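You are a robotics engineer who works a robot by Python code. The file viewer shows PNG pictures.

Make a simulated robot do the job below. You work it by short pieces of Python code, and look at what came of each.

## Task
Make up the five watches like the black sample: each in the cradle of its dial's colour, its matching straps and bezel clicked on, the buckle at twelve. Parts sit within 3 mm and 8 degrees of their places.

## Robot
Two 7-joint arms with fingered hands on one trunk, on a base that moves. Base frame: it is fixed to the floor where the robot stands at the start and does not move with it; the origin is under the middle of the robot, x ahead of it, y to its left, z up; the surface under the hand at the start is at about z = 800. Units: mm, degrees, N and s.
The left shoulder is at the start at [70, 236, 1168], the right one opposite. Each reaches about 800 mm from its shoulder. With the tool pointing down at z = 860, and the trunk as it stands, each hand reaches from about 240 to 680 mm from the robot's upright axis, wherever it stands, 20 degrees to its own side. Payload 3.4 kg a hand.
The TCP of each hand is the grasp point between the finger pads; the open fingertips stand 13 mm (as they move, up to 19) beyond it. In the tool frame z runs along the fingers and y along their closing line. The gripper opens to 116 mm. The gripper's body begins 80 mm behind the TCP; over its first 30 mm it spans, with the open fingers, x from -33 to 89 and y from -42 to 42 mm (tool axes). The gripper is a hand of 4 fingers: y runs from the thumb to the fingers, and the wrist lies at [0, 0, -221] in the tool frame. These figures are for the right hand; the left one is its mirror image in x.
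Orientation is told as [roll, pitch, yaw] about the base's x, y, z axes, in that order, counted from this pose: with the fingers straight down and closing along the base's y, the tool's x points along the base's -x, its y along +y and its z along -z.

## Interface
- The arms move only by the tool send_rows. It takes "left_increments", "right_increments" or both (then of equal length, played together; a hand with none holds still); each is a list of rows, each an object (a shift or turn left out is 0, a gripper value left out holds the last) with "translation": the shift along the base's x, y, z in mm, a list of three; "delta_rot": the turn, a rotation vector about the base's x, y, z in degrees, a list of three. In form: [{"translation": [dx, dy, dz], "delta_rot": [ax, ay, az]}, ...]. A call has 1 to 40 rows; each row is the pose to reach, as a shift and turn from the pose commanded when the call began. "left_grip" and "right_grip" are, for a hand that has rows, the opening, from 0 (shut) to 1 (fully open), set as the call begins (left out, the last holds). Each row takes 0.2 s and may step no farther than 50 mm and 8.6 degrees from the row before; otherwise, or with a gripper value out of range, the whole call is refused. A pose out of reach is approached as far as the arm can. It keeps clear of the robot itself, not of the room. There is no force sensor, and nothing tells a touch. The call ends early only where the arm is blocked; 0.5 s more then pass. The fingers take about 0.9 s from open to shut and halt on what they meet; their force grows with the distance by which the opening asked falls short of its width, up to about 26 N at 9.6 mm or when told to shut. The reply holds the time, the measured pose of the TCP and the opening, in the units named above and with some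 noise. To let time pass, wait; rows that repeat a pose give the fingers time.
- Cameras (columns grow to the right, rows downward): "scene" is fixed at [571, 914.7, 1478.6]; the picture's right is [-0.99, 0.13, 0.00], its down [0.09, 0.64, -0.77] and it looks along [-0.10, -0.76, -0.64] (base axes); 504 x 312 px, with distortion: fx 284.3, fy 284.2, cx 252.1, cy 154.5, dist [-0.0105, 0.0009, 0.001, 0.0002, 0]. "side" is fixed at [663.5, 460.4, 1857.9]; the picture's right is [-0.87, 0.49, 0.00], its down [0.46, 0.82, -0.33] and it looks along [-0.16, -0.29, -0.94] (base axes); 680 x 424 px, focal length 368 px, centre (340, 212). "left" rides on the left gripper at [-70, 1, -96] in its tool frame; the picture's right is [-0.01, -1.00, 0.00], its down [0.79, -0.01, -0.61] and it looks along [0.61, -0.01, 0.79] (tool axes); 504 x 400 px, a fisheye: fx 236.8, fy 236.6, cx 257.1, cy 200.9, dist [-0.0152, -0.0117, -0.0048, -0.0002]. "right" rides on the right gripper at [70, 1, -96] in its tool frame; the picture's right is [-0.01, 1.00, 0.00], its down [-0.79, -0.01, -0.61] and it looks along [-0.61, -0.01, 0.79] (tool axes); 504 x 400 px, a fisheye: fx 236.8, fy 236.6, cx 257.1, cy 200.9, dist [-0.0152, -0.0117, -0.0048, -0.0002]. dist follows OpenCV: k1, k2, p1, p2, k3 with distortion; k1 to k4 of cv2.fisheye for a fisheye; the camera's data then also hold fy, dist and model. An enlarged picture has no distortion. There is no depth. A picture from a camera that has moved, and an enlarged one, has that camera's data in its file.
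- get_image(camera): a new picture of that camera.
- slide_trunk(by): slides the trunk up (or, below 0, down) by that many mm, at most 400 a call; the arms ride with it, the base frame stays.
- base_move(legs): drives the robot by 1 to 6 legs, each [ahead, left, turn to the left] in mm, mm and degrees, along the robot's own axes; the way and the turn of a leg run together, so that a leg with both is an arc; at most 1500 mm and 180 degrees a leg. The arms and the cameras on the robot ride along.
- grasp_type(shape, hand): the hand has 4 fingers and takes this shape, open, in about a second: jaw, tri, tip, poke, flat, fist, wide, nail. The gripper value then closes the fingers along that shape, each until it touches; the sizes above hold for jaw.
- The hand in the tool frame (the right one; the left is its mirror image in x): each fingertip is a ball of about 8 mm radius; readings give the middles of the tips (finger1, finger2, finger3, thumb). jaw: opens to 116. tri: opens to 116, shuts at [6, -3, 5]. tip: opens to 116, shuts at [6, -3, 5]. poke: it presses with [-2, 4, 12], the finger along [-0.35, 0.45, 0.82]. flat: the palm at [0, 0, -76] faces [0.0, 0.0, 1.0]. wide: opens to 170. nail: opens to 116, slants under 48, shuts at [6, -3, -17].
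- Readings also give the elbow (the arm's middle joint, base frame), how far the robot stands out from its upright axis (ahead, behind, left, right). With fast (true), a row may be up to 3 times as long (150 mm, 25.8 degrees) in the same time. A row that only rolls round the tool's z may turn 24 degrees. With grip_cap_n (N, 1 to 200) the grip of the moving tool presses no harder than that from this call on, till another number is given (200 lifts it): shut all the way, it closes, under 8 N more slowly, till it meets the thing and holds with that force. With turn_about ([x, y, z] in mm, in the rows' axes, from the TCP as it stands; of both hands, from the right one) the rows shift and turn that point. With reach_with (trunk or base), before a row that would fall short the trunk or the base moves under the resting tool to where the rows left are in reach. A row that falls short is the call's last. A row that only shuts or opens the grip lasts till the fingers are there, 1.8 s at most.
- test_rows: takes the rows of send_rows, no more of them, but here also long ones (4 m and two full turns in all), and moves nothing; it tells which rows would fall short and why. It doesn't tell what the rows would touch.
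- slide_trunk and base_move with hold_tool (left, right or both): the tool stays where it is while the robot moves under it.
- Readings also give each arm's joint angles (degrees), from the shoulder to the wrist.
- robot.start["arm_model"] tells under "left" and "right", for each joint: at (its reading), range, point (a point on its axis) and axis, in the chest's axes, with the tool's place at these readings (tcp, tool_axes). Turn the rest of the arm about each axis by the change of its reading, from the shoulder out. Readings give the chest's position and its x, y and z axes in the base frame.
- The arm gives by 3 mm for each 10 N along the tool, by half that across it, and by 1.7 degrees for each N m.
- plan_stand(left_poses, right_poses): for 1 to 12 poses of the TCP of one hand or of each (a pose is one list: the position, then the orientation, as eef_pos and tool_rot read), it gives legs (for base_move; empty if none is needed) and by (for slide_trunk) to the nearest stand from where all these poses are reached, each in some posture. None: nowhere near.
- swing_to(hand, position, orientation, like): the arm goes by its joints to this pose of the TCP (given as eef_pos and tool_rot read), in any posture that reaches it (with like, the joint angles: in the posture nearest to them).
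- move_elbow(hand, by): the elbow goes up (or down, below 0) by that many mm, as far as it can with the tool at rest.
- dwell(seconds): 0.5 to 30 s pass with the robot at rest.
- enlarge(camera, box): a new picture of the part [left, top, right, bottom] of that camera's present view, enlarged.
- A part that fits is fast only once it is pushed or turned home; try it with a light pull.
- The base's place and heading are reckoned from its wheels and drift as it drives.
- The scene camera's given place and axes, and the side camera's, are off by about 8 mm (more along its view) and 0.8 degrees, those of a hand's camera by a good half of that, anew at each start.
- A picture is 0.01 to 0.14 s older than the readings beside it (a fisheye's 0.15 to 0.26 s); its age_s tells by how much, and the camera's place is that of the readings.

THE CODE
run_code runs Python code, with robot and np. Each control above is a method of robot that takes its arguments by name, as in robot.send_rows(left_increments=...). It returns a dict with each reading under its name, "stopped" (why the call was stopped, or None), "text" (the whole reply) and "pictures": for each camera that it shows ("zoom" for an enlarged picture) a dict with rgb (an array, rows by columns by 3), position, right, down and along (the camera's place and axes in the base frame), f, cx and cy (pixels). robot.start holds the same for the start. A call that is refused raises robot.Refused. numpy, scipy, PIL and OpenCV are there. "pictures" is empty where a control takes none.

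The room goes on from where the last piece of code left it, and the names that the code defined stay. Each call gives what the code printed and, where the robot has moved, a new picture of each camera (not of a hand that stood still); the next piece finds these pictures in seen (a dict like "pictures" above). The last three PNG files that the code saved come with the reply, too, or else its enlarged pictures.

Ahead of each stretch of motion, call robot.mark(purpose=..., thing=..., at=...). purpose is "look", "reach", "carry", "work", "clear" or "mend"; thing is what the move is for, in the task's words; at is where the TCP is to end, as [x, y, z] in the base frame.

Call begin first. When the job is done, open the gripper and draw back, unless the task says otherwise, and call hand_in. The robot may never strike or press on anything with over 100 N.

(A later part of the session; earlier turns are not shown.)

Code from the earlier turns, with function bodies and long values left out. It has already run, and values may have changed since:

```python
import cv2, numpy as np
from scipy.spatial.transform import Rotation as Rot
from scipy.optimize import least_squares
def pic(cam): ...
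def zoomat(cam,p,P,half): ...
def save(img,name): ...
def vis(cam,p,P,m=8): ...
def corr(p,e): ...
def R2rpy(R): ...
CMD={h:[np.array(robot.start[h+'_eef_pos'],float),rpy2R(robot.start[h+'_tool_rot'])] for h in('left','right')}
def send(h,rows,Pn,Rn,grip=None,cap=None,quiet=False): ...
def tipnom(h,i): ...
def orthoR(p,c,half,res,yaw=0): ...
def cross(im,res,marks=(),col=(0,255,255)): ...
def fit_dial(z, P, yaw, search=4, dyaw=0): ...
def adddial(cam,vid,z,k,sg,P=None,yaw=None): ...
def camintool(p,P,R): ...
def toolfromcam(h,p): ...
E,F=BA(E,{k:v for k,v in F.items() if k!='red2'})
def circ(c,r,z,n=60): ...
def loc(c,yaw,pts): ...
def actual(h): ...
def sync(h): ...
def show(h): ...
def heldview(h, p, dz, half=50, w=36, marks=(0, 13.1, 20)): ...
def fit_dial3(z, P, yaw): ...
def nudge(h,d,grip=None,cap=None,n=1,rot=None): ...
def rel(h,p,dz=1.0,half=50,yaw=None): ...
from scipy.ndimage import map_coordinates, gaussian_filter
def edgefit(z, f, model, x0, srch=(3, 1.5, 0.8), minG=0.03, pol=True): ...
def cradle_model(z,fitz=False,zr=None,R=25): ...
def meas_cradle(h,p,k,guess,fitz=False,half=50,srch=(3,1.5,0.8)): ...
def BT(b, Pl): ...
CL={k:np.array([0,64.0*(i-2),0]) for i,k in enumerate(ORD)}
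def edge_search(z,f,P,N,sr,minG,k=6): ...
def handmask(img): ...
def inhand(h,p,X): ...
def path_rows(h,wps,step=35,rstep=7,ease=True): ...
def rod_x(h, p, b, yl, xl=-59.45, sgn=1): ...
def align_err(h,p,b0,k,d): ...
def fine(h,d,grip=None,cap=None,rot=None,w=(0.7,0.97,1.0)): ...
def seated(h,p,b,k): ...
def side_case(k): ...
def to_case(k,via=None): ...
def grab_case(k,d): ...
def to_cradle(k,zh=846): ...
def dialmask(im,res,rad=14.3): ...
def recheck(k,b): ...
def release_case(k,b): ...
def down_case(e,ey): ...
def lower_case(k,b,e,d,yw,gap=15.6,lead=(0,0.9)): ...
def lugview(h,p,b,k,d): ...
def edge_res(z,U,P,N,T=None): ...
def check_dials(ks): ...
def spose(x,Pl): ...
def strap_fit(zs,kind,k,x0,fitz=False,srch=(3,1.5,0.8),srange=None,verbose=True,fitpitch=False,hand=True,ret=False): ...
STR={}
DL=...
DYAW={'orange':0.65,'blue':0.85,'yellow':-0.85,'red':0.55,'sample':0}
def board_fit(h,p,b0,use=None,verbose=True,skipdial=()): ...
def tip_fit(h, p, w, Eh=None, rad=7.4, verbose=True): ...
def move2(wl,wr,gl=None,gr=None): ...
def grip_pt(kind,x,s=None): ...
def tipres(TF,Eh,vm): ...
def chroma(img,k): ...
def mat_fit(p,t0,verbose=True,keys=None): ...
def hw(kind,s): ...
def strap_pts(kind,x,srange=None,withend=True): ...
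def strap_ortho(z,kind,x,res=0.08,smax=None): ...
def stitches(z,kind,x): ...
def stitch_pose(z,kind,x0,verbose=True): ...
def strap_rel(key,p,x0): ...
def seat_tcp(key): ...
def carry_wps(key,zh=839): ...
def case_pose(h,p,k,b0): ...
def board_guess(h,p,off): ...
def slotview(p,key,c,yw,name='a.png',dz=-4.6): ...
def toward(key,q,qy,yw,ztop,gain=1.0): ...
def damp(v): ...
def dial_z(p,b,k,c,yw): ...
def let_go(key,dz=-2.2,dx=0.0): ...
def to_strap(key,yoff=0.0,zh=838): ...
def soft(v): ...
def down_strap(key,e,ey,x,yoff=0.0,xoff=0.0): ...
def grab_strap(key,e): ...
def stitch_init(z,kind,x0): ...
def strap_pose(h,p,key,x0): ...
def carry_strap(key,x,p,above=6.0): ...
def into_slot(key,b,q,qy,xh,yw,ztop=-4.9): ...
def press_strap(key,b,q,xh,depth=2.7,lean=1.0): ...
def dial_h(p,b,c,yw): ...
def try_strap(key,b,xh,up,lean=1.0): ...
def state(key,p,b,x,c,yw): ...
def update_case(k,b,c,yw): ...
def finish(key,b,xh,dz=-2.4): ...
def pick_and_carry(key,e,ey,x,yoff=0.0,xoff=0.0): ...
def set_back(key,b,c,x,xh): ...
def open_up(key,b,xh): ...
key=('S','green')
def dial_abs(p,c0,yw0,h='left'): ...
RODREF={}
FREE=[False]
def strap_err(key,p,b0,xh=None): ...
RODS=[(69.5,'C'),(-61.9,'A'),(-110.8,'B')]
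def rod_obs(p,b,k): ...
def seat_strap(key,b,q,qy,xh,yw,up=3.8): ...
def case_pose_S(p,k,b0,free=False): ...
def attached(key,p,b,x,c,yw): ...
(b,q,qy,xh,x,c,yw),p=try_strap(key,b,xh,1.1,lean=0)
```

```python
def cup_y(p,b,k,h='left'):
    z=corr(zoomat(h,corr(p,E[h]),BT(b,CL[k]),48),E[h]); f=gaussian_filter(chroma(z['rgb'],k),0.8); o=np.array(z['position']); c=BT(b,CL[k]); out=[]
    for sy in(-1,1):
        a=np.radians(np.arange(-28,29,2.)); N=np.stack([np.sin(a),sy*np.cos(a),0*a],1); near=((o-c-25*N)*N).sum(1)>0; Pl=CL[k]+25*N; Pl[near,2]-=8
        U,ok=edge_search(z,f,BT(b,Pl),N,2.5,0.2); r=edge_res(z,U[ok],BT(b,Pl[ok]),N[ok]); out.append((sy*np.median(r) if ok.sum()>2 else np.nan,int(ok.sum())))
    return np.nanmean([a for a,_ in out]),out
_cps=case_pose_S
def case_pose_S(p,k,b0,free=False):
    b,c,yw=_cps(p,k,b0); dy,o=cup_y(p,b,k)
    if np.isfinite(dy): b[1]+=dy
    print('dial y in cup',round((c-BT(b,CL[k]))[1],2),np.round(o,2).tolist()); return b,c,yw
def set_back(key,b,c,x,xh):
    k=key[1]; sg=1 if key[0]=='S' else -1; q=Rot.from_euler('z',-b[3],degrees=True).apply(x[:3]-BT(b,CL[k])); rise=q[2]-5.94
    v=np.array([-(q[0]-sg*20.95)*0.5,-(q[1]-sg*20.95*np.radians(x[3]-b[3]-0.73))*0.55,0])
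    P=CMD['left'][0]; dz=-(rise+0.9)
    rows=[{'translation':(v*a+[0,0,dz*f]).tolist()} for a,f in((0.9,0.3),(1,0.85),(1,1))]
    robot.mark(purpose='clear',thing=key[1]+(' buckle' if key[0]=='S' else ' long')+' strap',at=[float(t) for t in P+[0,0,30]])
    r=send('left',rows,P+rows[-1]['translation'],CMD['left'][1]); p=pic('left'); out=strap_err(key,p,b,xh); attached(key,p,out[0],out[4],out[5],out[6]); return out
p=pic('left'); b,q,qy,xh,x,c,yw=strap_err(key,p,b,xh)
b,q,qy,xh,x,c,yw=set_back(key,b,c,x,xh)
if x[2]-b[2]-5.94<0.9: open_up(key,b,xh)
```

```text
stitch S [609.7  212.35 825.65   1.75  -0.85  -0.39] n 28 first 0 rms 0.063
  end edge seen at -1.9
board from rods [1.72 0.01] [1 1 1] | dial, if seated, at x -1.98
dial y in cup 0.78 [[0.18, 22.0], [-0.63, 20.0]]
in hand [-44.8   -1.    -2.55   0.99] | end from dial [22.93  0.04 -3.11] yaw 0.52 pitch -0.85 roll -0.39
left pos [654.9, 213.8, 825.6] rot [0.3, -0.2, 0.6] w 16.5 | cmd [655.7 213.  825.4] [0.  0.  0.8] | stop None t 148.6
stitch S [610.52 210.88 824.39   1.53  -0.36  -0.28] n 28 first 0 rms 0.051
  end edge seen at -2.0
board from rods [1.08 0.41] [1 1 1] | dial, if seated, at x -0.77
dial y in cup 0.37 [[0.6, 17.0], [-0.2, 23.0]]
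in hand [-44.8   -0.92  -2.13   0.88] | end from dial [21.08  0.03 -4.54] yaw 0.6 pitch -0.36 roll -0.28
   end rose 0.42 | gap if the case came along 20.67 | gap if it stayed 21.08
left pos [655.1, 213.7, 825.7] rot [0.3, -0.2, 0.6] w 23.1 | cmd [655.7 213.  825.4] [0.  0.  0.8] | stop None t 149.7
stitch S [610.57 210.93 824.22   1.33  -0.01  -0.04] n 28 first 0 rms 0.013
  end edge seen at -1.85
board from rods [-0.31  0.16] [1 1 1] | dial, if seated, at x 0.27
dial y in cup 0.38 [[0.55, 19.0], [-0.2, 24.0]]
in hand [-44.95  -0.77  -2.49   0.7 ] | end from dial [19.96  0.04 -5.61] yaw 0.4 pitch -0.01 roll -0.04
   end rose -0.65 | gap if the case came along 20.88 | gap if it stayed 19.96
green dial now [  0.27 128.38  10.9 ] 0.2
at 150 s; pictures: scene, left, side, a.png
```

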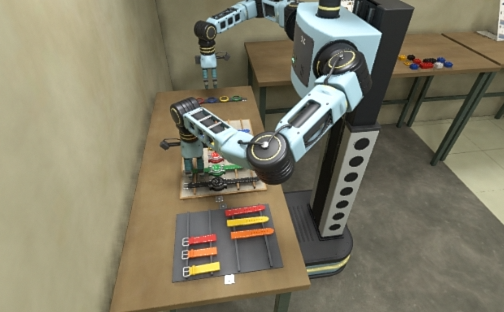

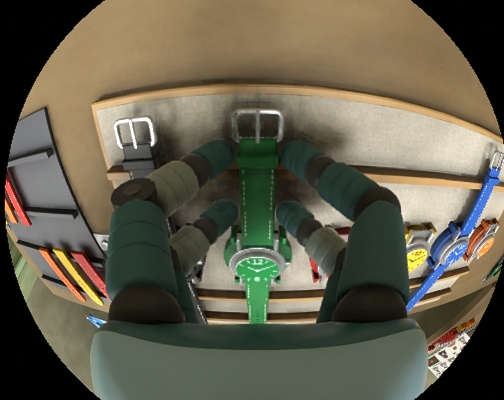

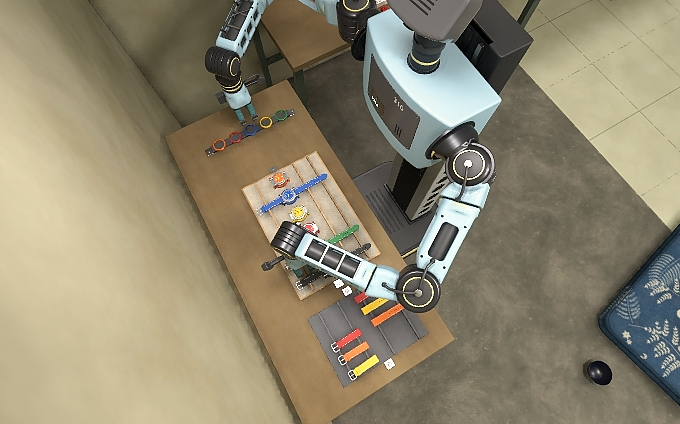

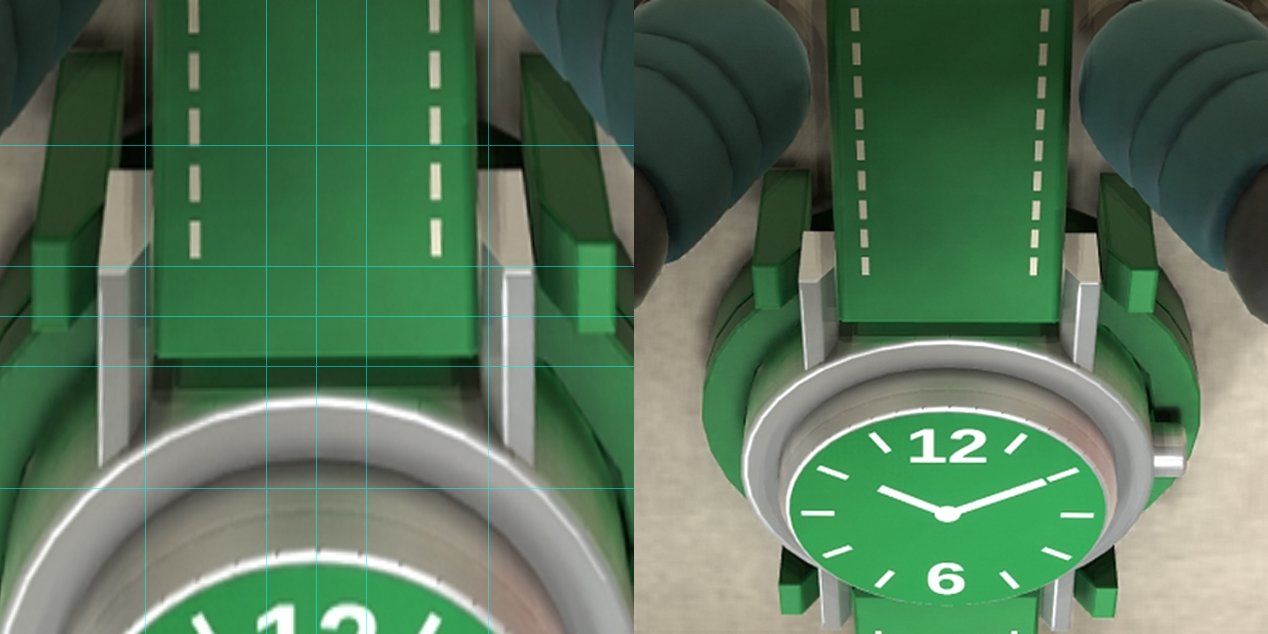

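```python
def dial_abs(p,c0,yw0,h='left',bias=-0.1):
    z=corr(zoomat(h,corr(p,E[h]),c0,44),E[h]); Q,y,sc=fit_dial(z,c0,yw0,search=5); Q,y,sc=fit_dial3(z,Q,y); Q,y,sc=fit_dial3(z,Q,y); o=np.array(z['position'])
    return o+(Q-o)*(Q[2]+bias-o[2])/(Q[2]-o[2]),y,sc
DL['green'][0]=-0.3
key=('L','orange'); e,ey,x,z=to_strap(key)
if np.hypot(*e[:2])<3.5: b,q,qy,xh,x,c,yw=pick_and_carry(key,e,ey,x)
```

```text
left pos [517.5, 467.8, 837.7] rot [-0.1, 0.1, 1.5] w 23.5 | cmd [516.1 467.1 838. ] [0.  0.  1.5] | stop None t 153.3
left actual [515.39 466.4  839.99] [ 0.04 -0.08  1.61] off [-0.7  -0.73  1.99] w 23.5
stitch L [561.03 464.14 817.82   0.46  -0.07  -0.05] n 56 first 0 rms 0.02
grip point minus TCP [ -0.86  -2.63 -22.23] yaw -1.16
left pos [514.9, 464.3, 818.8] rot [0.0, 0.1, 0.7] w 23.5 | cmd [515.7 465.4 818.8] [0.  0.  0.7] | stop None t 154.8
left actual [514.15 463.98 819.88] [0.01 0.15 0.68] off [-1.55 -1.42  1.11] w 23.5
stitch L [560.81 464.18 817.41   0.44  -0.05  -0.02] n 56 first 0 rms 0.018
grip point minus TCP [ 0.16 -0.16 -2.5 ] yaw -0.24
left pos [515.0, 464.4, 818.9] rot [0.0, 0.1, 0.7] w 16.4 | cmd [515.7 465.3 818.8] [0.  0.  0.7] | stop None t 155.9
[[-19.2, 14.8, 3.5], [18.9, 15.1, 4.9], [19.1, -15.8, 3.8], [-18.7, -16.2, 3.3]]
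stitch L [561.07 464.85 818.31   1.33  -0.42   0.09] n 56 first 0 rms 0.027
grip point minus TCP [ 0.28 -0.31 -1.99] yaw 0.64
left pos [525.3, -45.9, 830.3] rot [0.0, 0.1, 1.3] w 16.4 | cmd [524.9 -46.6 830.3] [0.  0.  1.3] | stop None t 161.3
left actual [524.21 -47.72 830.22] [0.12 0.26 1.23] off [-0.66 -1.09 -0.03] w 16.4
stitch L [571.25 -46.44 828.22   1.9   -0.28  -0.12] n 56 first 0 rms 0.038
  end edge seen at -0.9
board [590.72  82.81 816.28   0.8 ] [('orange', 6, 6), ('yellow', 20, 20)] dials [('b', 0.09), ('y', 0.15)]
own dial minus expected [-0.36 -1.25  0.  ] -0.15 score 0.9
in hand [47.06  0.26 -2.    0.67] | end from dial [-20.59   0.46   1.04] yaw 0.61 pitch -0.28 roll -0.12
at 161 s; pictures: scene, left, side, c.png, a.png
```

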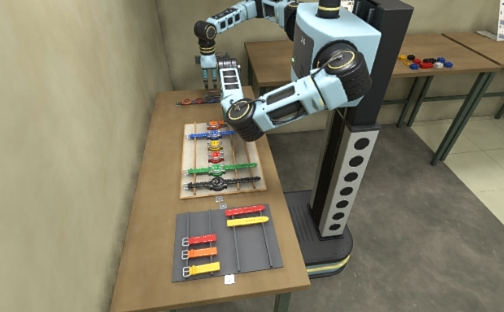

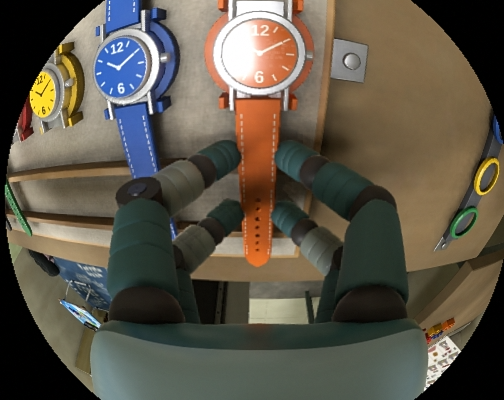

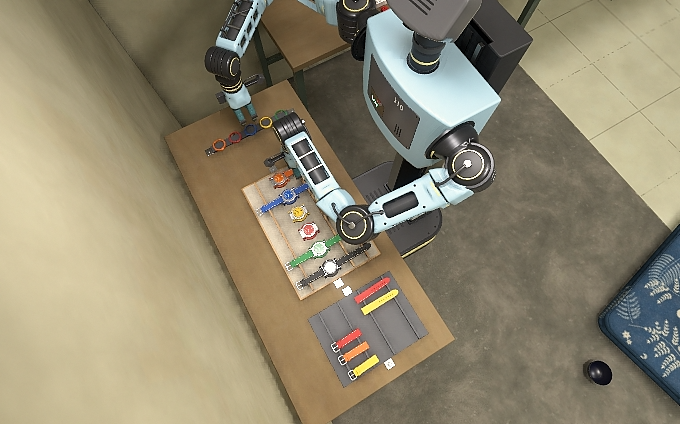

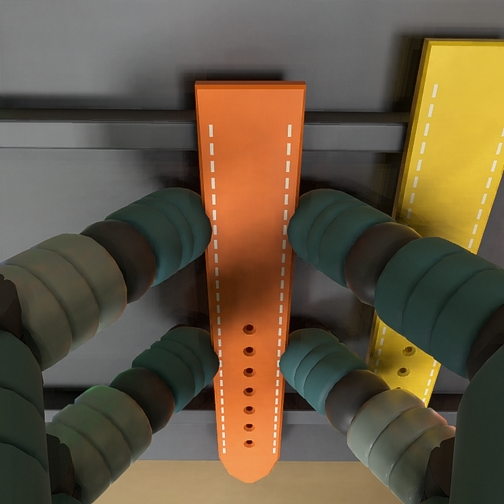

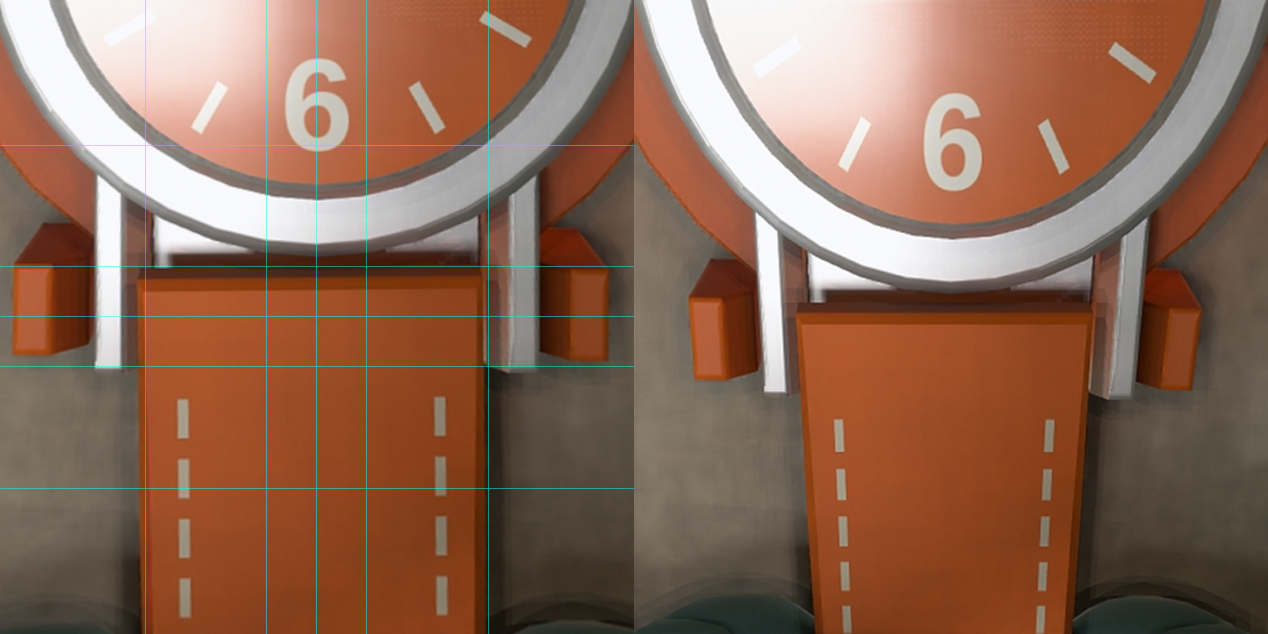

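```python
def case_pose(h,p,k,b0):
    pc=corr(p,E[h]); o=np.array(pc['position']); dials=[]
    for kk,Pl in DL.items():
        c=BT(b0,Pl)
        if not vis(h,pc,c,25) or np.linalg.norm((c-o)[:2])>150: continue
        z=corr(zoomat(h,pc,c,46),E[h]); Q,y,sc=fit_dial(z,c,b0[3]+DYAW[kk],search=5)
        if kk==k: own=(z,Q,y,sc)
        if sc>0.7: dials.append((kk,Pl,(Q-o)/np.linalg.norm(Q-o)))
    z,Q,y,sc=own; Q3,y3,sc3=fit_dial3(z,Q,y); wz=0.0 if FREE[0] else 0.7
    nb=len(dials)-1; wown=1.0 if (not FREE[0] or k=='orange') else 0.15
    s=least_squares(lambda v:np.concatenate([np.cross(BT(v,Pl)-o,dd)*(wown if kk==k else 1) for kk,Pl,dd in dials]+[[(v[2]+10.45-Q3[2])*wz,(v[3]-b0[3])*0.3,(v[2]-b0[2])*0.02]]),b0); b=s.x
    c=o+(Q-o)*(b[2]+10.9-o[2])/(Q[2]-o[2])
    print('board',b.round(2),[kk[0] for kk,_,_ in dials],'res',np.abs(s.fun).max().round(2),'own minus expected',(c-BT(b,DL[k])).round(2),'size z',round(Q3[2]-b[2],2),'score',round(sc3,2))
    return b,c,y3
FREE[0]=False
p=pic('left'); b,q,qy,xh,x,c,yw=strap_err(key,p,b,xh); slotview(p,key,c,yw)
```

```text
stitch L [571.24 -46.45 828.22   1.91  -0.29  -0.13] n 55 first 0 rms 0.04
  end edge seen at -0.9
board [590.83  81.66 817.55   0.64] ['o', 'b', 'y'] res 0.19 own minus expected [-0.08 -0.09  0.  ] size z 10.44 score 0.89
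in hand [47.05  0.25 -2.    0.68] | end from dial [-20.63   0.38  -0.24] yaw 0.76 pitch -0.29 roll -0.13
at 161 s; pictures: a.png
```

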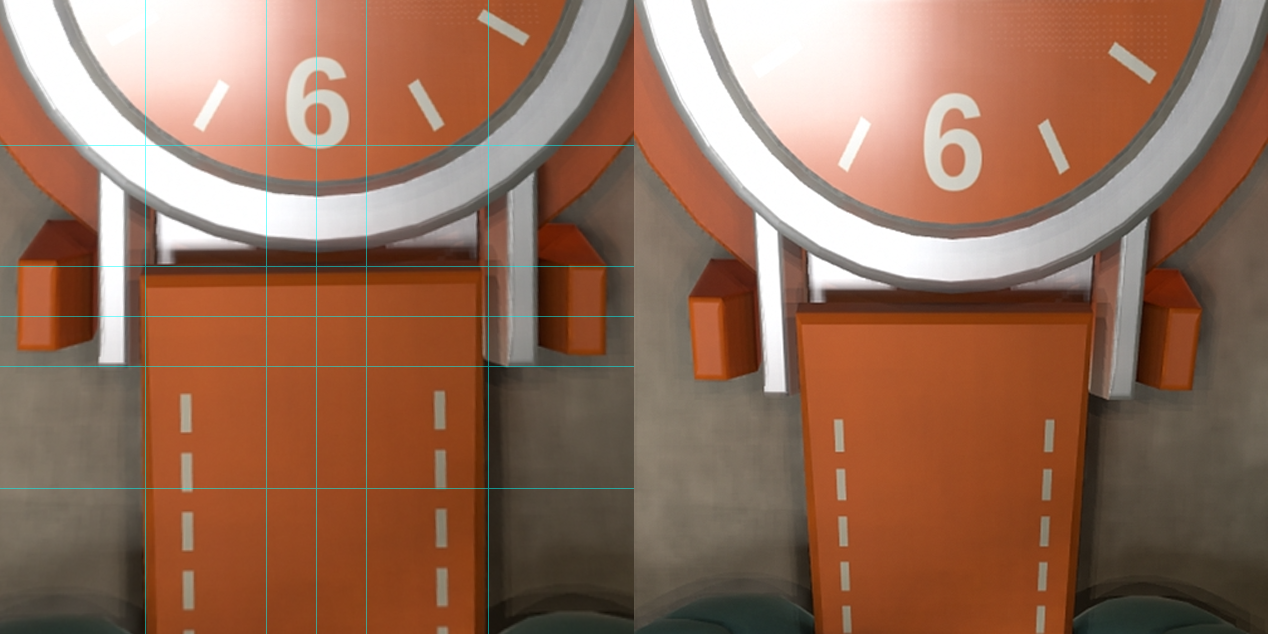

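```python
def seat_strap(key,b,q,qy,xh,yw,up=3.9):
    FREE[0]=False
    b,q,qy,xh,x,c,yw=into_slot(key,b,q,qy,xh,yw)
    if q[2]>-4.0 or abs(q[1])>0.7 or abs(abs(q[0])-21)>1.0: print('NOT IN SLOT'); return b,q,qy,xh,x,c,yw
    b,q,qy,xh,x,c,yw=press_strap(key,b,q,xh,depth=2.5); attached(key,pic('left'),b,x,c,yw); FREE[0]=True
    (b,q,qy,xh,x,c,yw),p=try_strap(key,b,xh,up); attached(key,p,b,x,c,yw); return b,q,qy,xh,x,c,yw
b,q,qy,xh,x,c,yw=seat_strap(key,b,q,qy,xh,yw)
```

```text
left pos [524.6, -47.2, 825.5] rot [0.0, 0.1, 1.3] w 16.3 | cmd [524.6 -46.9 825.6] [0.  0.  1.3] | stop None t 162.6
left actual [523.92 -48.78 825.53] [0.18 0.19 1.13] off [-0.71 -1.92 -0.06] w 16.3
stitch L [570.98 -47.41 823.23   1.69   0.07  -1.06] n 55 first 0 rms 0.039
board [590.79  81.07 816.76   0.55] ['o', 'b', 'y'] res 0.18 own minus expected [-0.08 -0.09  0.  ] size z 10.4 score 0.9
in hand [47.08  0.44 -2.3   0.55] | end from dial [-20.67   0.02  -4.44] yaw 0.55 pitch 0.07 roll -1.06
left pos [525.0, -46.5, 824.3] rot [0.3, 1.0, 1.3] w 17.4 | cmd [524.3 -46.9 822.7] [0.  1.  1.3] | stop None t 163.6
left actual [523.56 -47.24 825.31] [0.39 1.07 1.36] off [-0.79 -0.37  2.62] w 17.4
stitch L [570.56 -45.65 823.55   2.03   0.37  -0.21] n 52 first 0 rms 0.048
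board [590.    82.87 817.86   0.76] ['o', 'b', 'y'] res 0.16 own minus expected [-0.07 -0.07  0.  ] size z 10.45 score 0.84
in hand [47.03  0.48 -1.76  0.67] | end from dial [-20.77   0.03  -5.21] yaw 0.68 pitch 0.37 roll -0.21
   end rose -0.25 | dial rose 0.0 0.82
left pos [523.5, -46.9, 825.9] rot [0.3, 0.1, 1.3] w 17.4 | cmd [524.3 -46.9 826.6] [0.  0.  1.3] | stop None t 164.5
left actual [524.66 -47.96 826.88] [ 0.33 -0.01  1.4 ] off [ 0.31 -1.09  0.29] w 17.4
stitch L [571.72 -46.16 825.04   2.24   0.06  -0.87] n 51 first 0 rms 0.051
board [590.98  82.46 818.41   0.88] ['o', 'b', 'y'] res 0.13 own minus expected [ 0.01 -0.06  0.  ] size z 11.36 score 0.83
in hand [47.1   0.65 -1.85  0.84] | end from dial [-20.95  -0.01  -4.27] yaw 0.68 pitch 0.06 roll -0.87
   end rose 0.69 | dial rose 0.82 0.84
at 165 s; pictures: scene, left, side, a.png, b.png
```

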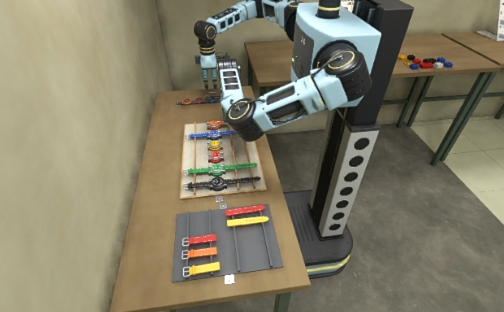

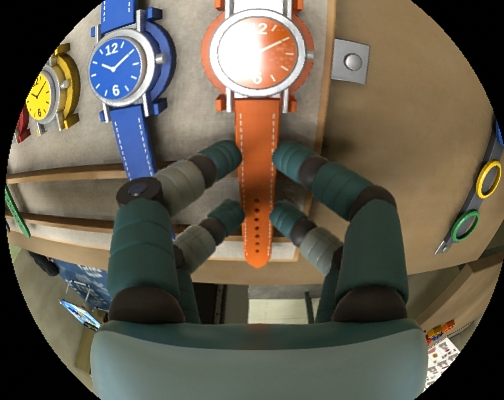

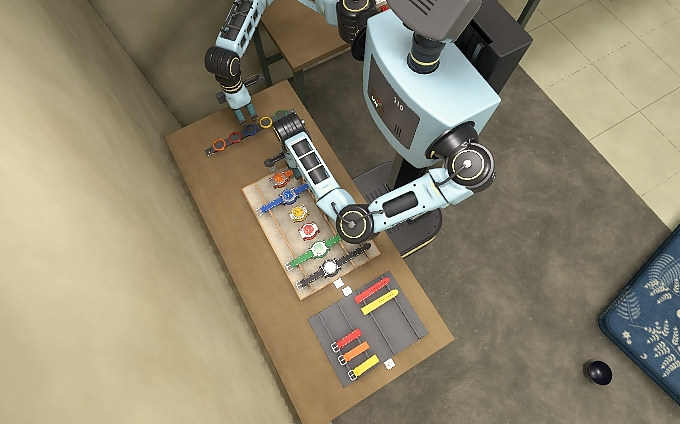

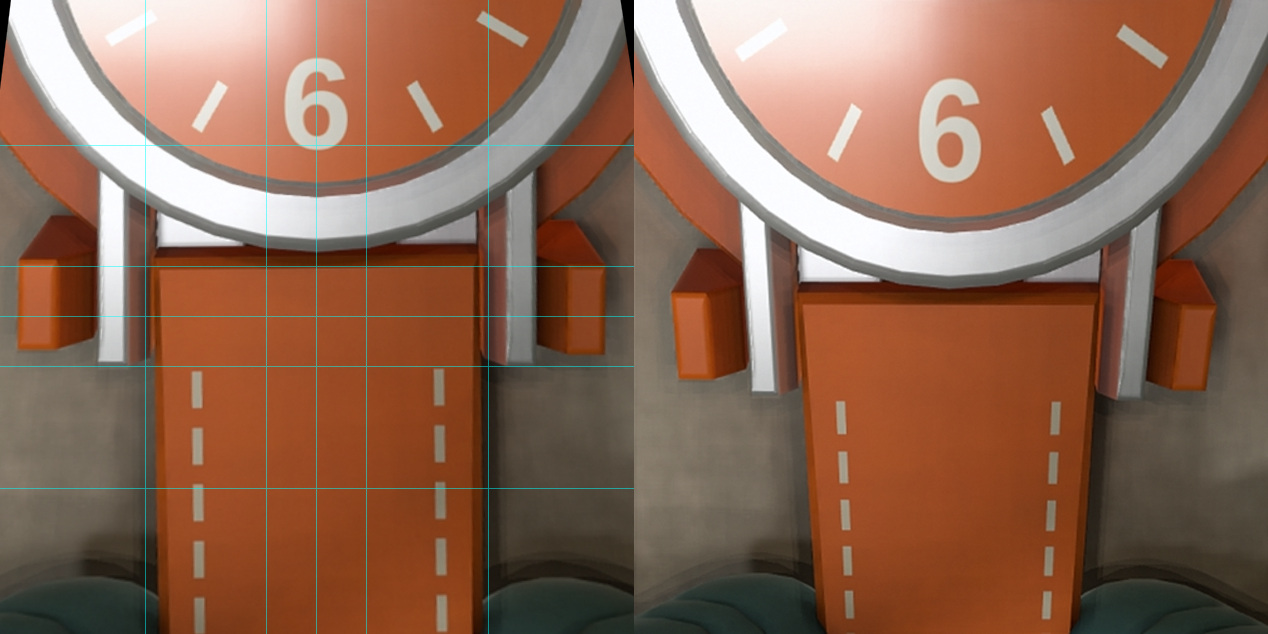

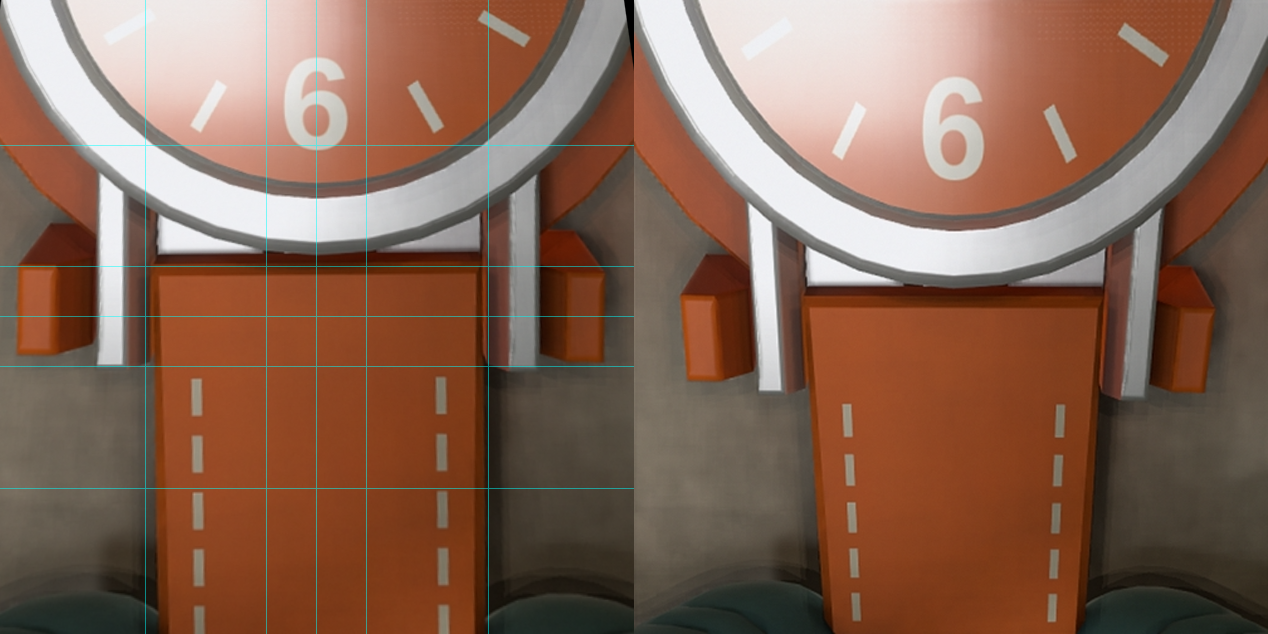

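```python
def down_open(key,b,x,xh):
    rise=max(0,x[2]-b[2]-5.94)
    robot.mark(purpose='clear',thing=key[1]+(' buckle' if key[0]=='S' else ' long')+' strap',at=[float(t) for t in CMD['left'][0]+[0,0,30]])
    r=fine('left',[0,0,-(rise+0.9)],w=(0.85,1.0)); FREE[0]=False; open_up(key,b,xh)
down_open(key,b,x,xh)
key=('S','orange'); e,ey,x,z=to_strap(key)
if np.hypot(*e[:2])<3.5: b,q,qy,xh,x,c,yw=pick_and_carry(key,e,ey,x,xoff=-0.2)
```

```text
left pos [523.6, -46.9, 824.4] rot [0.2, 0.1, 1.3] w 17.4 | cmd [524.3 -46.9 825. ] [0.  0.  1.3] | stop None t 165.2
left pos [523.8, -46.8, 824.1] rot [0.2, 0.1, 1.2] w 22.2 | cmd [524.3 -46.9 825. ] [0.  0.  1.3] | stop None t 166.4
stitch L [570.86 -45.85 823.76   1.99  -0.04  -0.03] n 56 first 0 rms 0.018
board [591.09  82.69 817.85   0.5 ] ['o', 'b', 'y'] res 0.2 own minus expected [-0.11 -0.07  0.  ] size z 10.49 score 0.82
in hand [47.22  0.62 -2.38  0.79] | end from dial [-20.94  -0.02  -4.99] yaw 0.76 pitch -0.04 roll -0.03
   end rose -0.03 | dial rose 0.05 0.88
orange dial now [  -0.41 -128.07   10.9 ] 0.73
left pos [646.0, 507.0, 837.7] rot [-0.2, 0.2, 0.8] w 22.4 | cmd [646.1 505.3 838. ] [0.  0.  0.8] | stop None t 171.4
left actual [644.79 505.14 838.48] [-0.16  0.14  0.73] off [-1.29 -0.19  0.48] w 22.4
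stitch S [600.6  502.36 817.22   0.69  -0.01   0.05] n 28 first 0 rms 0.014
grip point minus TCP [  0.81  -2.24 -21.26] yaw -0.04
left pos [647.2, 504.1, 820.0] rot [-0.2, 0.2, 0.8] w 22.9 | cmd [646.3 504.  819.7] [0.  0.  0.8] | stop None t 172.8
left actual [646.12 502.65 820.24] [-0.2   0.18  0.74] off [-0.23 -1.34  0.49] w 22.9
stitch S [600.88 502.72 816.82   0.72  -0.01  -0.05] n 28 first 0 rms 0.014
grip point minus TCP [-0.24  0.64 -3.41] yaw -0.02
left pos [647.3, 504.2, 819.8] rot [-0.2, 0.2, 0.8] w 15.7 | cmd [646.3 504.4 819.7] [0.  0.  0.8] | stop None t 173.8
[[-19.2, 16.3, 4.8], [19.2, 16.1, 5.4], [20.3, -15.5, 4.2], [-19.4, -16.3, 5.2]]
stitch S [600.71 502.18 817.25   0.98   0.14  -1.35] n 28 first 0 rms 0.016
grip point minus TCP [-0.4   0.28 -2.99] yaw 0.23
left pos [658.3, -44.4, 831.4] rot [-0.3, 0.2, 1.7] w 15.7 | cmd [658.8 -42.9 831.5] [0.  0.  1.8] | stop None t 179.3
left actual [657.72 -44.95 831.64] [-0.16  0.03  1.7 ] off [-1.05 -2.02  0.16] w 15.7
stitch S [612.63 -46.29 828.81   1.78   0.01  -0.82] n 28 first 0 rms 0.02
dial score 1.0 rods [ 0.18 -0.05 -0.55] [26. 30. 30.] [0.23 0.05 0.05]
dial y in cup 0.0 [[-0.05, 23.0], [-0.1, 26.0]]
in hand [-45.11   0.01  -2.83   0.07] | end from dial [22.65 -1.23  1.49] yaw 0.56 pitch 0.01 roll -0.82
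at 179 s; pictures: scene, left, side, c.png, a.png
```

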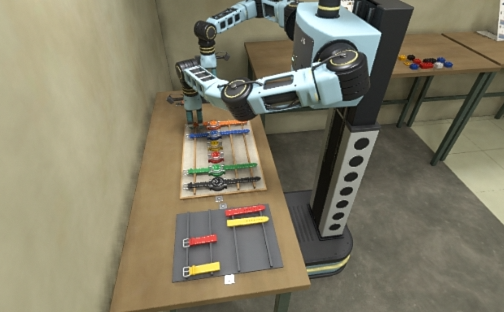

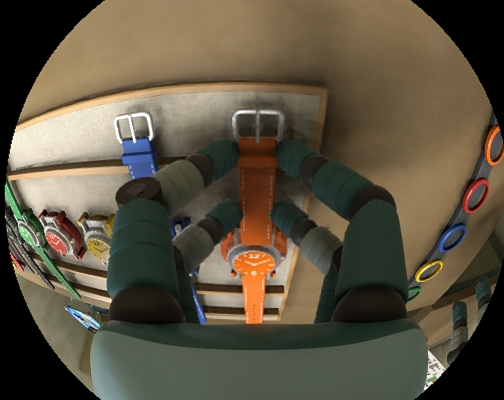

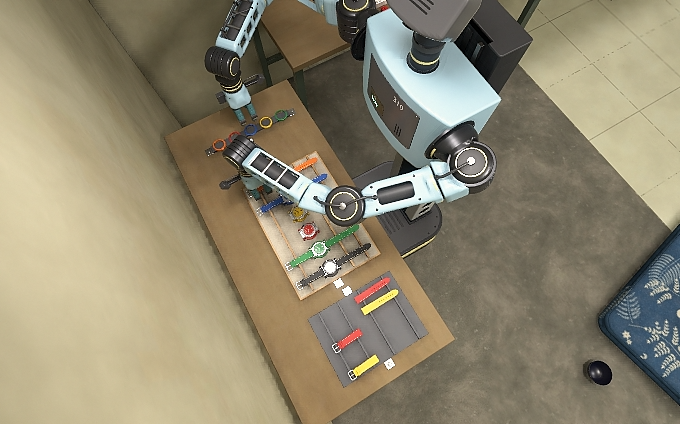

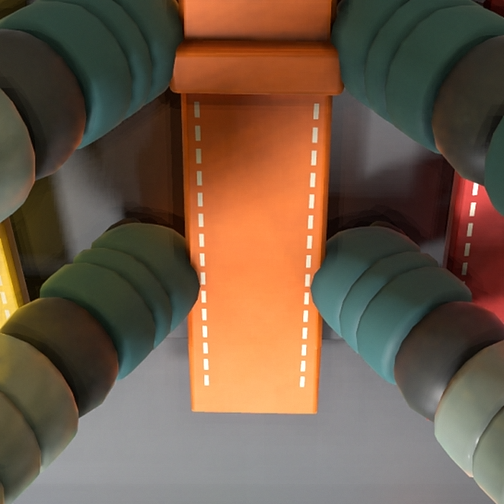

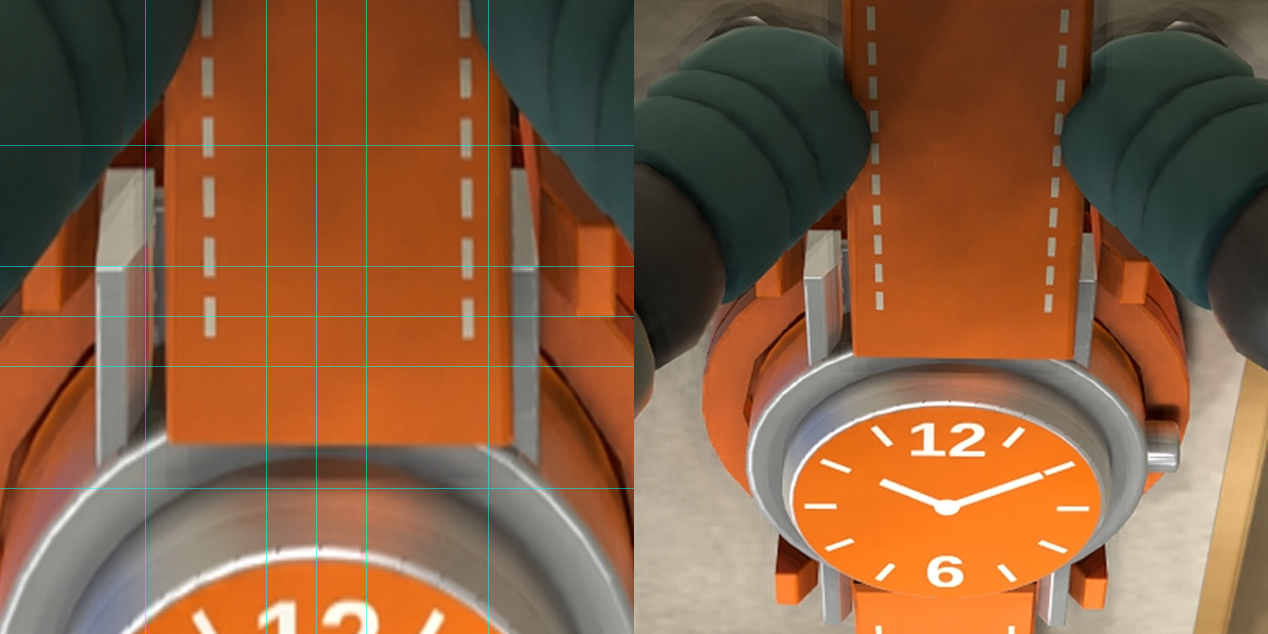

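```python
_da=dial_abs
def dial_abs(p,c0,yw0,h='left',bias=0.2): return _da(p,c0,yw0,h,bias)
del RODREF['orange']; p=pic('left'); b,q,qy,xh,x,c,yw=strap_err(key,p,b,xh)
b,q,qy,xh,x,c,yw=seat_strap(key,b,q,qy,xh,yw,up=4.3)
```

```text
stitch S [612.64 -46.29 828.81   1.78  -0.    -0.82] n 28 first 0 rms 0.021
dial score 1.0 rods [ 0.18  0.2  -0.03] [26. 30. 30.] [0.18 0.03 0.03]
dial y in cup -0.05 [[0.1, 23.0], [-0.15, 25.0]]
in hand [-45.1    0.01  -2.83   0.08] | end from dial [22.05 -1.25  0.97] yaw 0.42 pitch -0.0 roll -0.82
left pos [657.2, -43.4, 825.5] rot [-0.3, 0.2, 1.7] w 15.8 | cmd [658.2 -42.2 825.6] [0.  0.  1.8] | stop None t 180.6
left actual [657.88 -42.62 825.9 ] [-0.06  0.17  1.73] off [-0.28 -0.42  0.29] w 15.8
stitch S [612.82 -44.13 823.25   1.96   0.21  -0.59] n 28 first 0 rms 0.015
  end edge seen at -1.95
board from rods [0.89 0.4 ] [1 1 1] | dial, if seated, at x -0.75
dial y in cup -0.0 [[0.2, 22.0], [-0.3, 29.0]]
in hand [-45.09  -0.15  -2.65   0.23] | end from dial [19.96  0.28 -5.1 ] yaw 0.1 pitch 0.21 roll -0.59
NOT IN SLOT
at 181 s; pictures: scene, left, side, a.png
```

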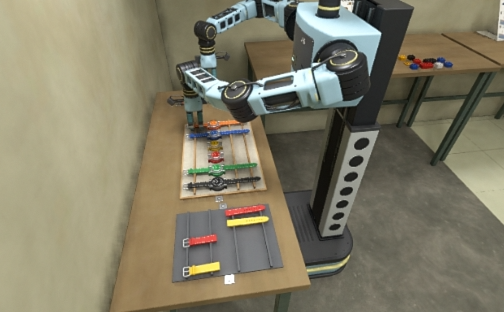

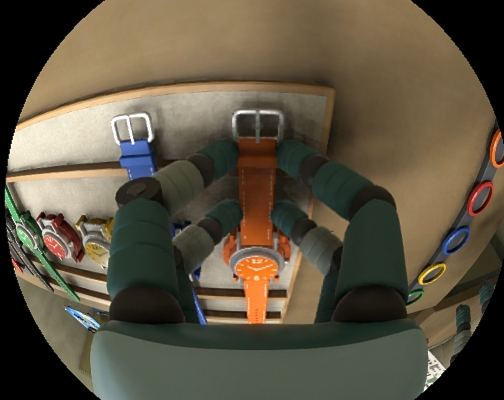

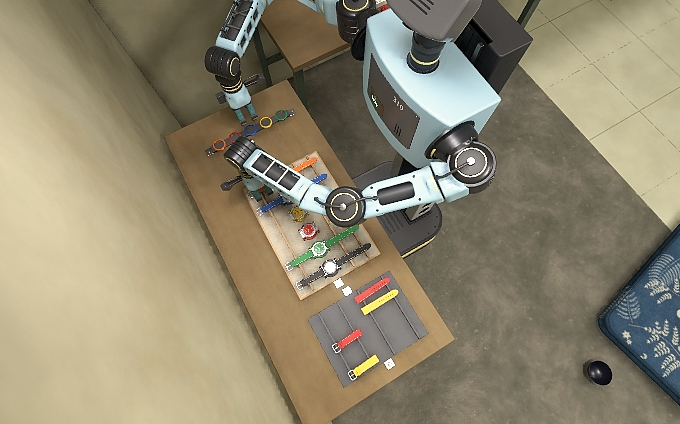

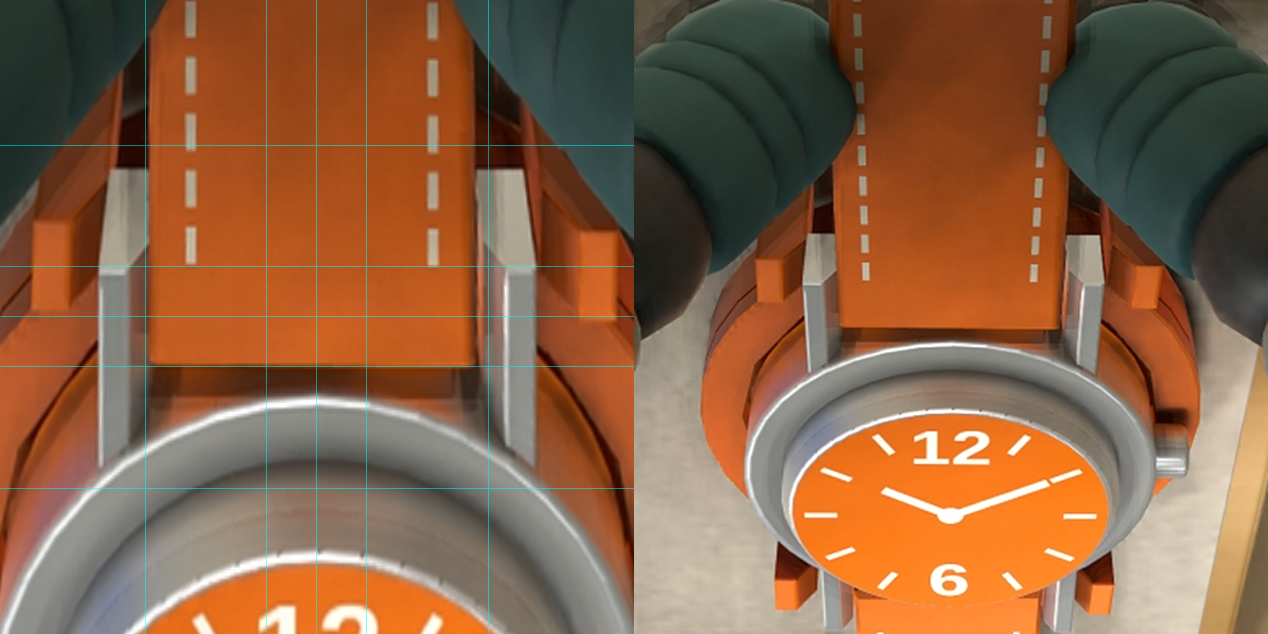

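```python
def press_strap(key,b,q,xh,depth=2.7,lean=1.0):
    sg=1 if key[0]=='S' else -1; dx=np.clip(sg*20.95-q[0],-0.9,0.9); dz=-depth-(q[2]+5.0)*0.7; P=CMD['left'][0]; rv=np.array([0,-sg*lean,0.])
    rows=[{'translation':[dx*a,-0.5*q[1]*a,dz*f],'delta_rot':(rv*f).tolist()} for a,f in((0.8,0.1),(1,0.55),(1,0.95),(1,1))]
    r=send('left',rows,P+rows[-1]['translation'],Rot.from_rotvec(rv,degrees=True).as_matrix()@CMD['left'][1],grip=0,cap=16)
    p=show('left'); out=strap_err(key,p,b,xh); b,q,qy,xh,x,c,yw=out; slotview(p,key,c,yw); return out
b,q,qy,xh,x,c,yw=press_strap(key,b,q,xh,depth=2.6); attached(key,pic('left'),b,x,c,yw); FREE[0]=True
(b,q,qy,xh,x,c,yw),p=try_strap(key,b,xh,4.3); attached(key,p,b,x,c,yw)
```

```text
left pos [658.8, -42.1, 825.2] rot [-0.1, -0.8, 1.8] w 16.3 | cmd [659.1 -42.3 823.1] [-0.  -1.   1.8] | stop None t 181.7
left actual [656.94 -43.71 825.98] [-0.03 -0.76  1.64] off [-2.12 -1.37  2.9 ] w 16.3
stitch S [611.69 -45.17 823.82   1.64   0.16  -0.28] n 28 first 0 rms 0.09
  end edge seen at -2.05
board from rods [-1.07 -0.66] [1 1 1] | dial, if seated, at x -0.26
dial y in cup -0.07 [[0.02, 22.0], [-0.1, 28.0]]
in hand [-45.27  -0.17  -2.16   0.  ] | end from dial [21.29  0.07 -4.66] yaw 0.42 pitch 0.16 roll -0.28
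   end rose 0.3 | gap if the case came along 20.78 | gap if it stayed 21.28
left pos [659.0, -42.6, 827.6] rot [0.0, -0.3, 1.8] w 16.3 | cmd [659.1 -42.3 827.4] [0.  0.  1.8] | stop None t 182.8
left actual [659.04 -43.46 827.72] [-0.01 -0.23  1.77] off [-0.01 -1.12  0.33] w 16.3
stitch S [613.91 -45.34 824.82   2.07  -0.64  -0.08] n 24 first 0 rms 0.019
  end edge seen at -2.05
board from rods [1.37 0.54] [1 1 1] | dial, if seated, at x -1.03
dial y in cup 0.03 [[0.15, 21.0], [-0.3, 28.0]]
in hand [-45.17  -0.49  -2.89   0.31] | end from dial [21.77  0.01 -4.02] yaw 0.36 pitch -0.64 roll -0.08
   end rose 0.94 | gap if the case came along 20.78 | gap if it stayed 21.76
at 183 s; pictures: scene, side, a.png, b.png
```

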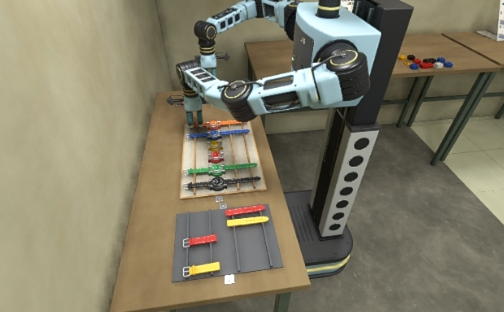

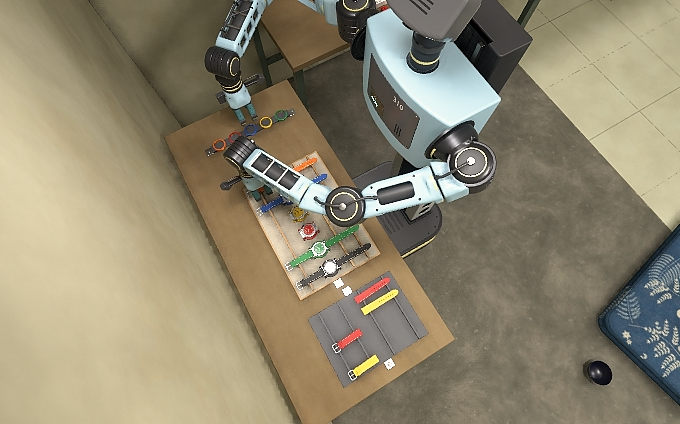

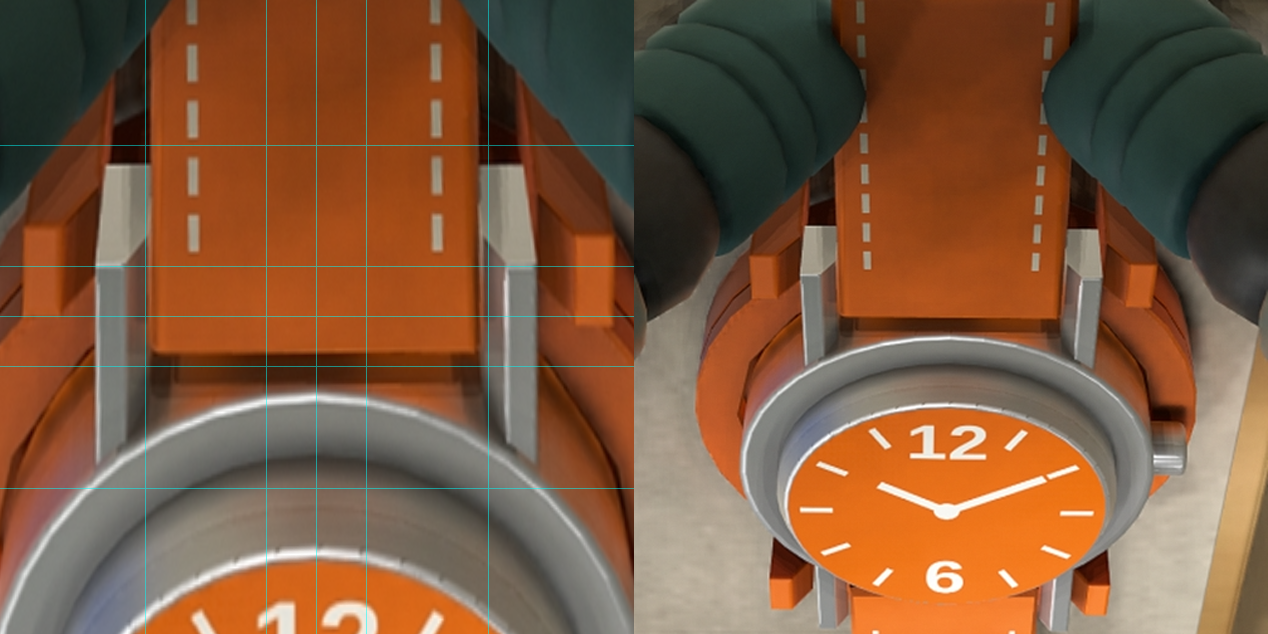

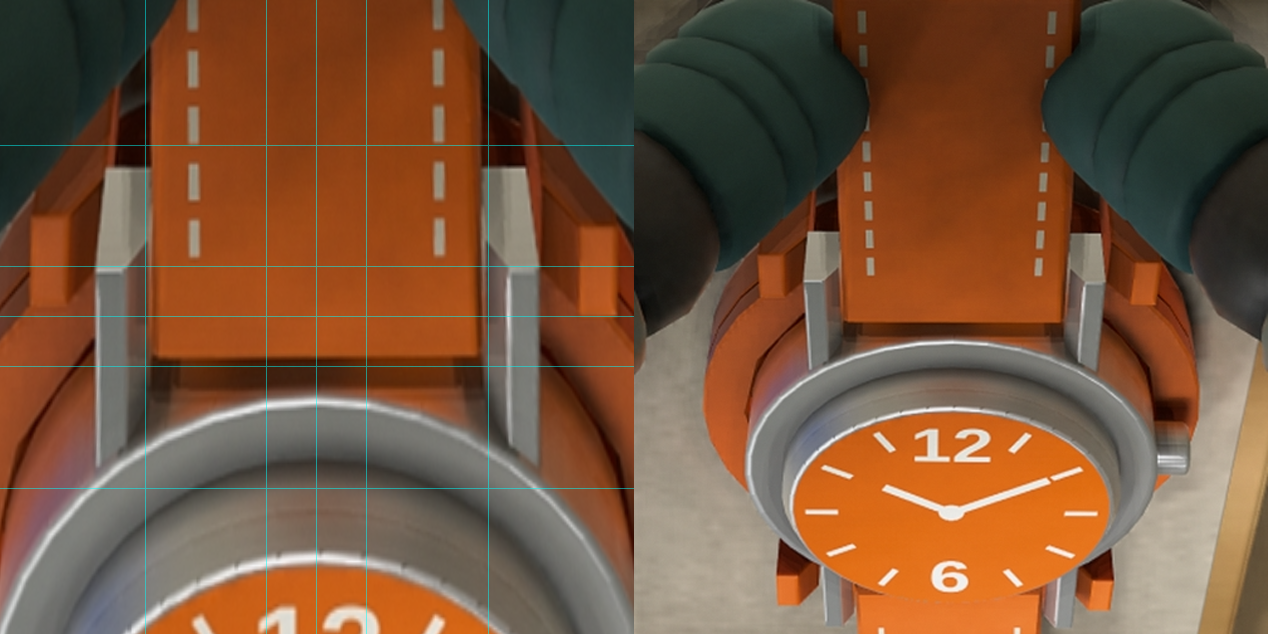

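```python
down_open(key,b,x,xh); DL['orange'][0]=-0.35
OFFM=np.array([-1.2,-3.0,0])
key=('L','yellow'); e,ey,x,z=to_strap(key,yoff=1.4); save(z['rgb'],'a.png')
p=pic('left'); xr,zr_=strap_pose('left',p,('L','red'),np.r_[x[:3]+STR['L','red'][:3]-STR['L','yellow'][:3],3.5])
for s_ in(27.5,65.5):
    a=spose(x,[-s_,-hw('L',s_),0]); bb=spose(xr,[-s_-(xr[0]-x[0]),hw('L',s_),0]); print('gap at',s_,round(a[1]-bb[1],1))
```

```text
left pos [659.5, -42.0, 825.9] rot [0.1, 0.4, 1.8] w 16.3 | cmd [659.1 -42.3 825.5] [0.  0.  1.8] | stop None t 183.4
left pos [659.4, -41.9, 825.8] rot [0.1, 0.4, 1.7] w 23.1 | cmd [659.1 -42.3 825.5] [0.  0.  1.8] | stop None t 184.6
stitch S [612.84 -44.93 823.73   1.85   0.04  -0.07] n 28 first 0 rms 0.009
  end edge seen at -2.1
board from rods [-0.86  0.03] [1 1 1] | dial, if seated, at x 0.49
dial y in cup 0.1 [[0.0, 24.0], [-0.35, 29.0]]
in hand [-45.23  -0.64  -2.46   0.16] | end from dial [20.66 -0.01 -4.98] yaw 0.29 pitch 0.04 roll -0.07
   end rose -0.02 | gap if the case came along 20.66 | gap if it stayed 20.65
orange dial now [   0.49 -127.9    10.9 ] 0.73
left pos [523.5, 426.9, 838.1] rot [-0.2, -0.1, 0.7] w 24.4 | cmd [523.6 426.5 838. ] [0.  0.  0.7] | stop None t 189.3
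left actual [523.17 425.88 838.21] [-0.13 -0.15  0.67] off [-0.47 -0.61  0.21] w 24.4
stitch L [569.98 424.08 815.86   0.7   -0.13  -0.02] n 56 first 0 rms 0.027
grip point minus TCP [  0.31  -2.36 -22.46] yaw 0.03
stitch L [572.11 389.08 815.98   3.43  -0.16  -0.02] n 29 first 0 rms 0.02
gap at 27.5 17.0
gap at 65.5 19.5
at 189 s; pictures: scene, left, side, a.png
```

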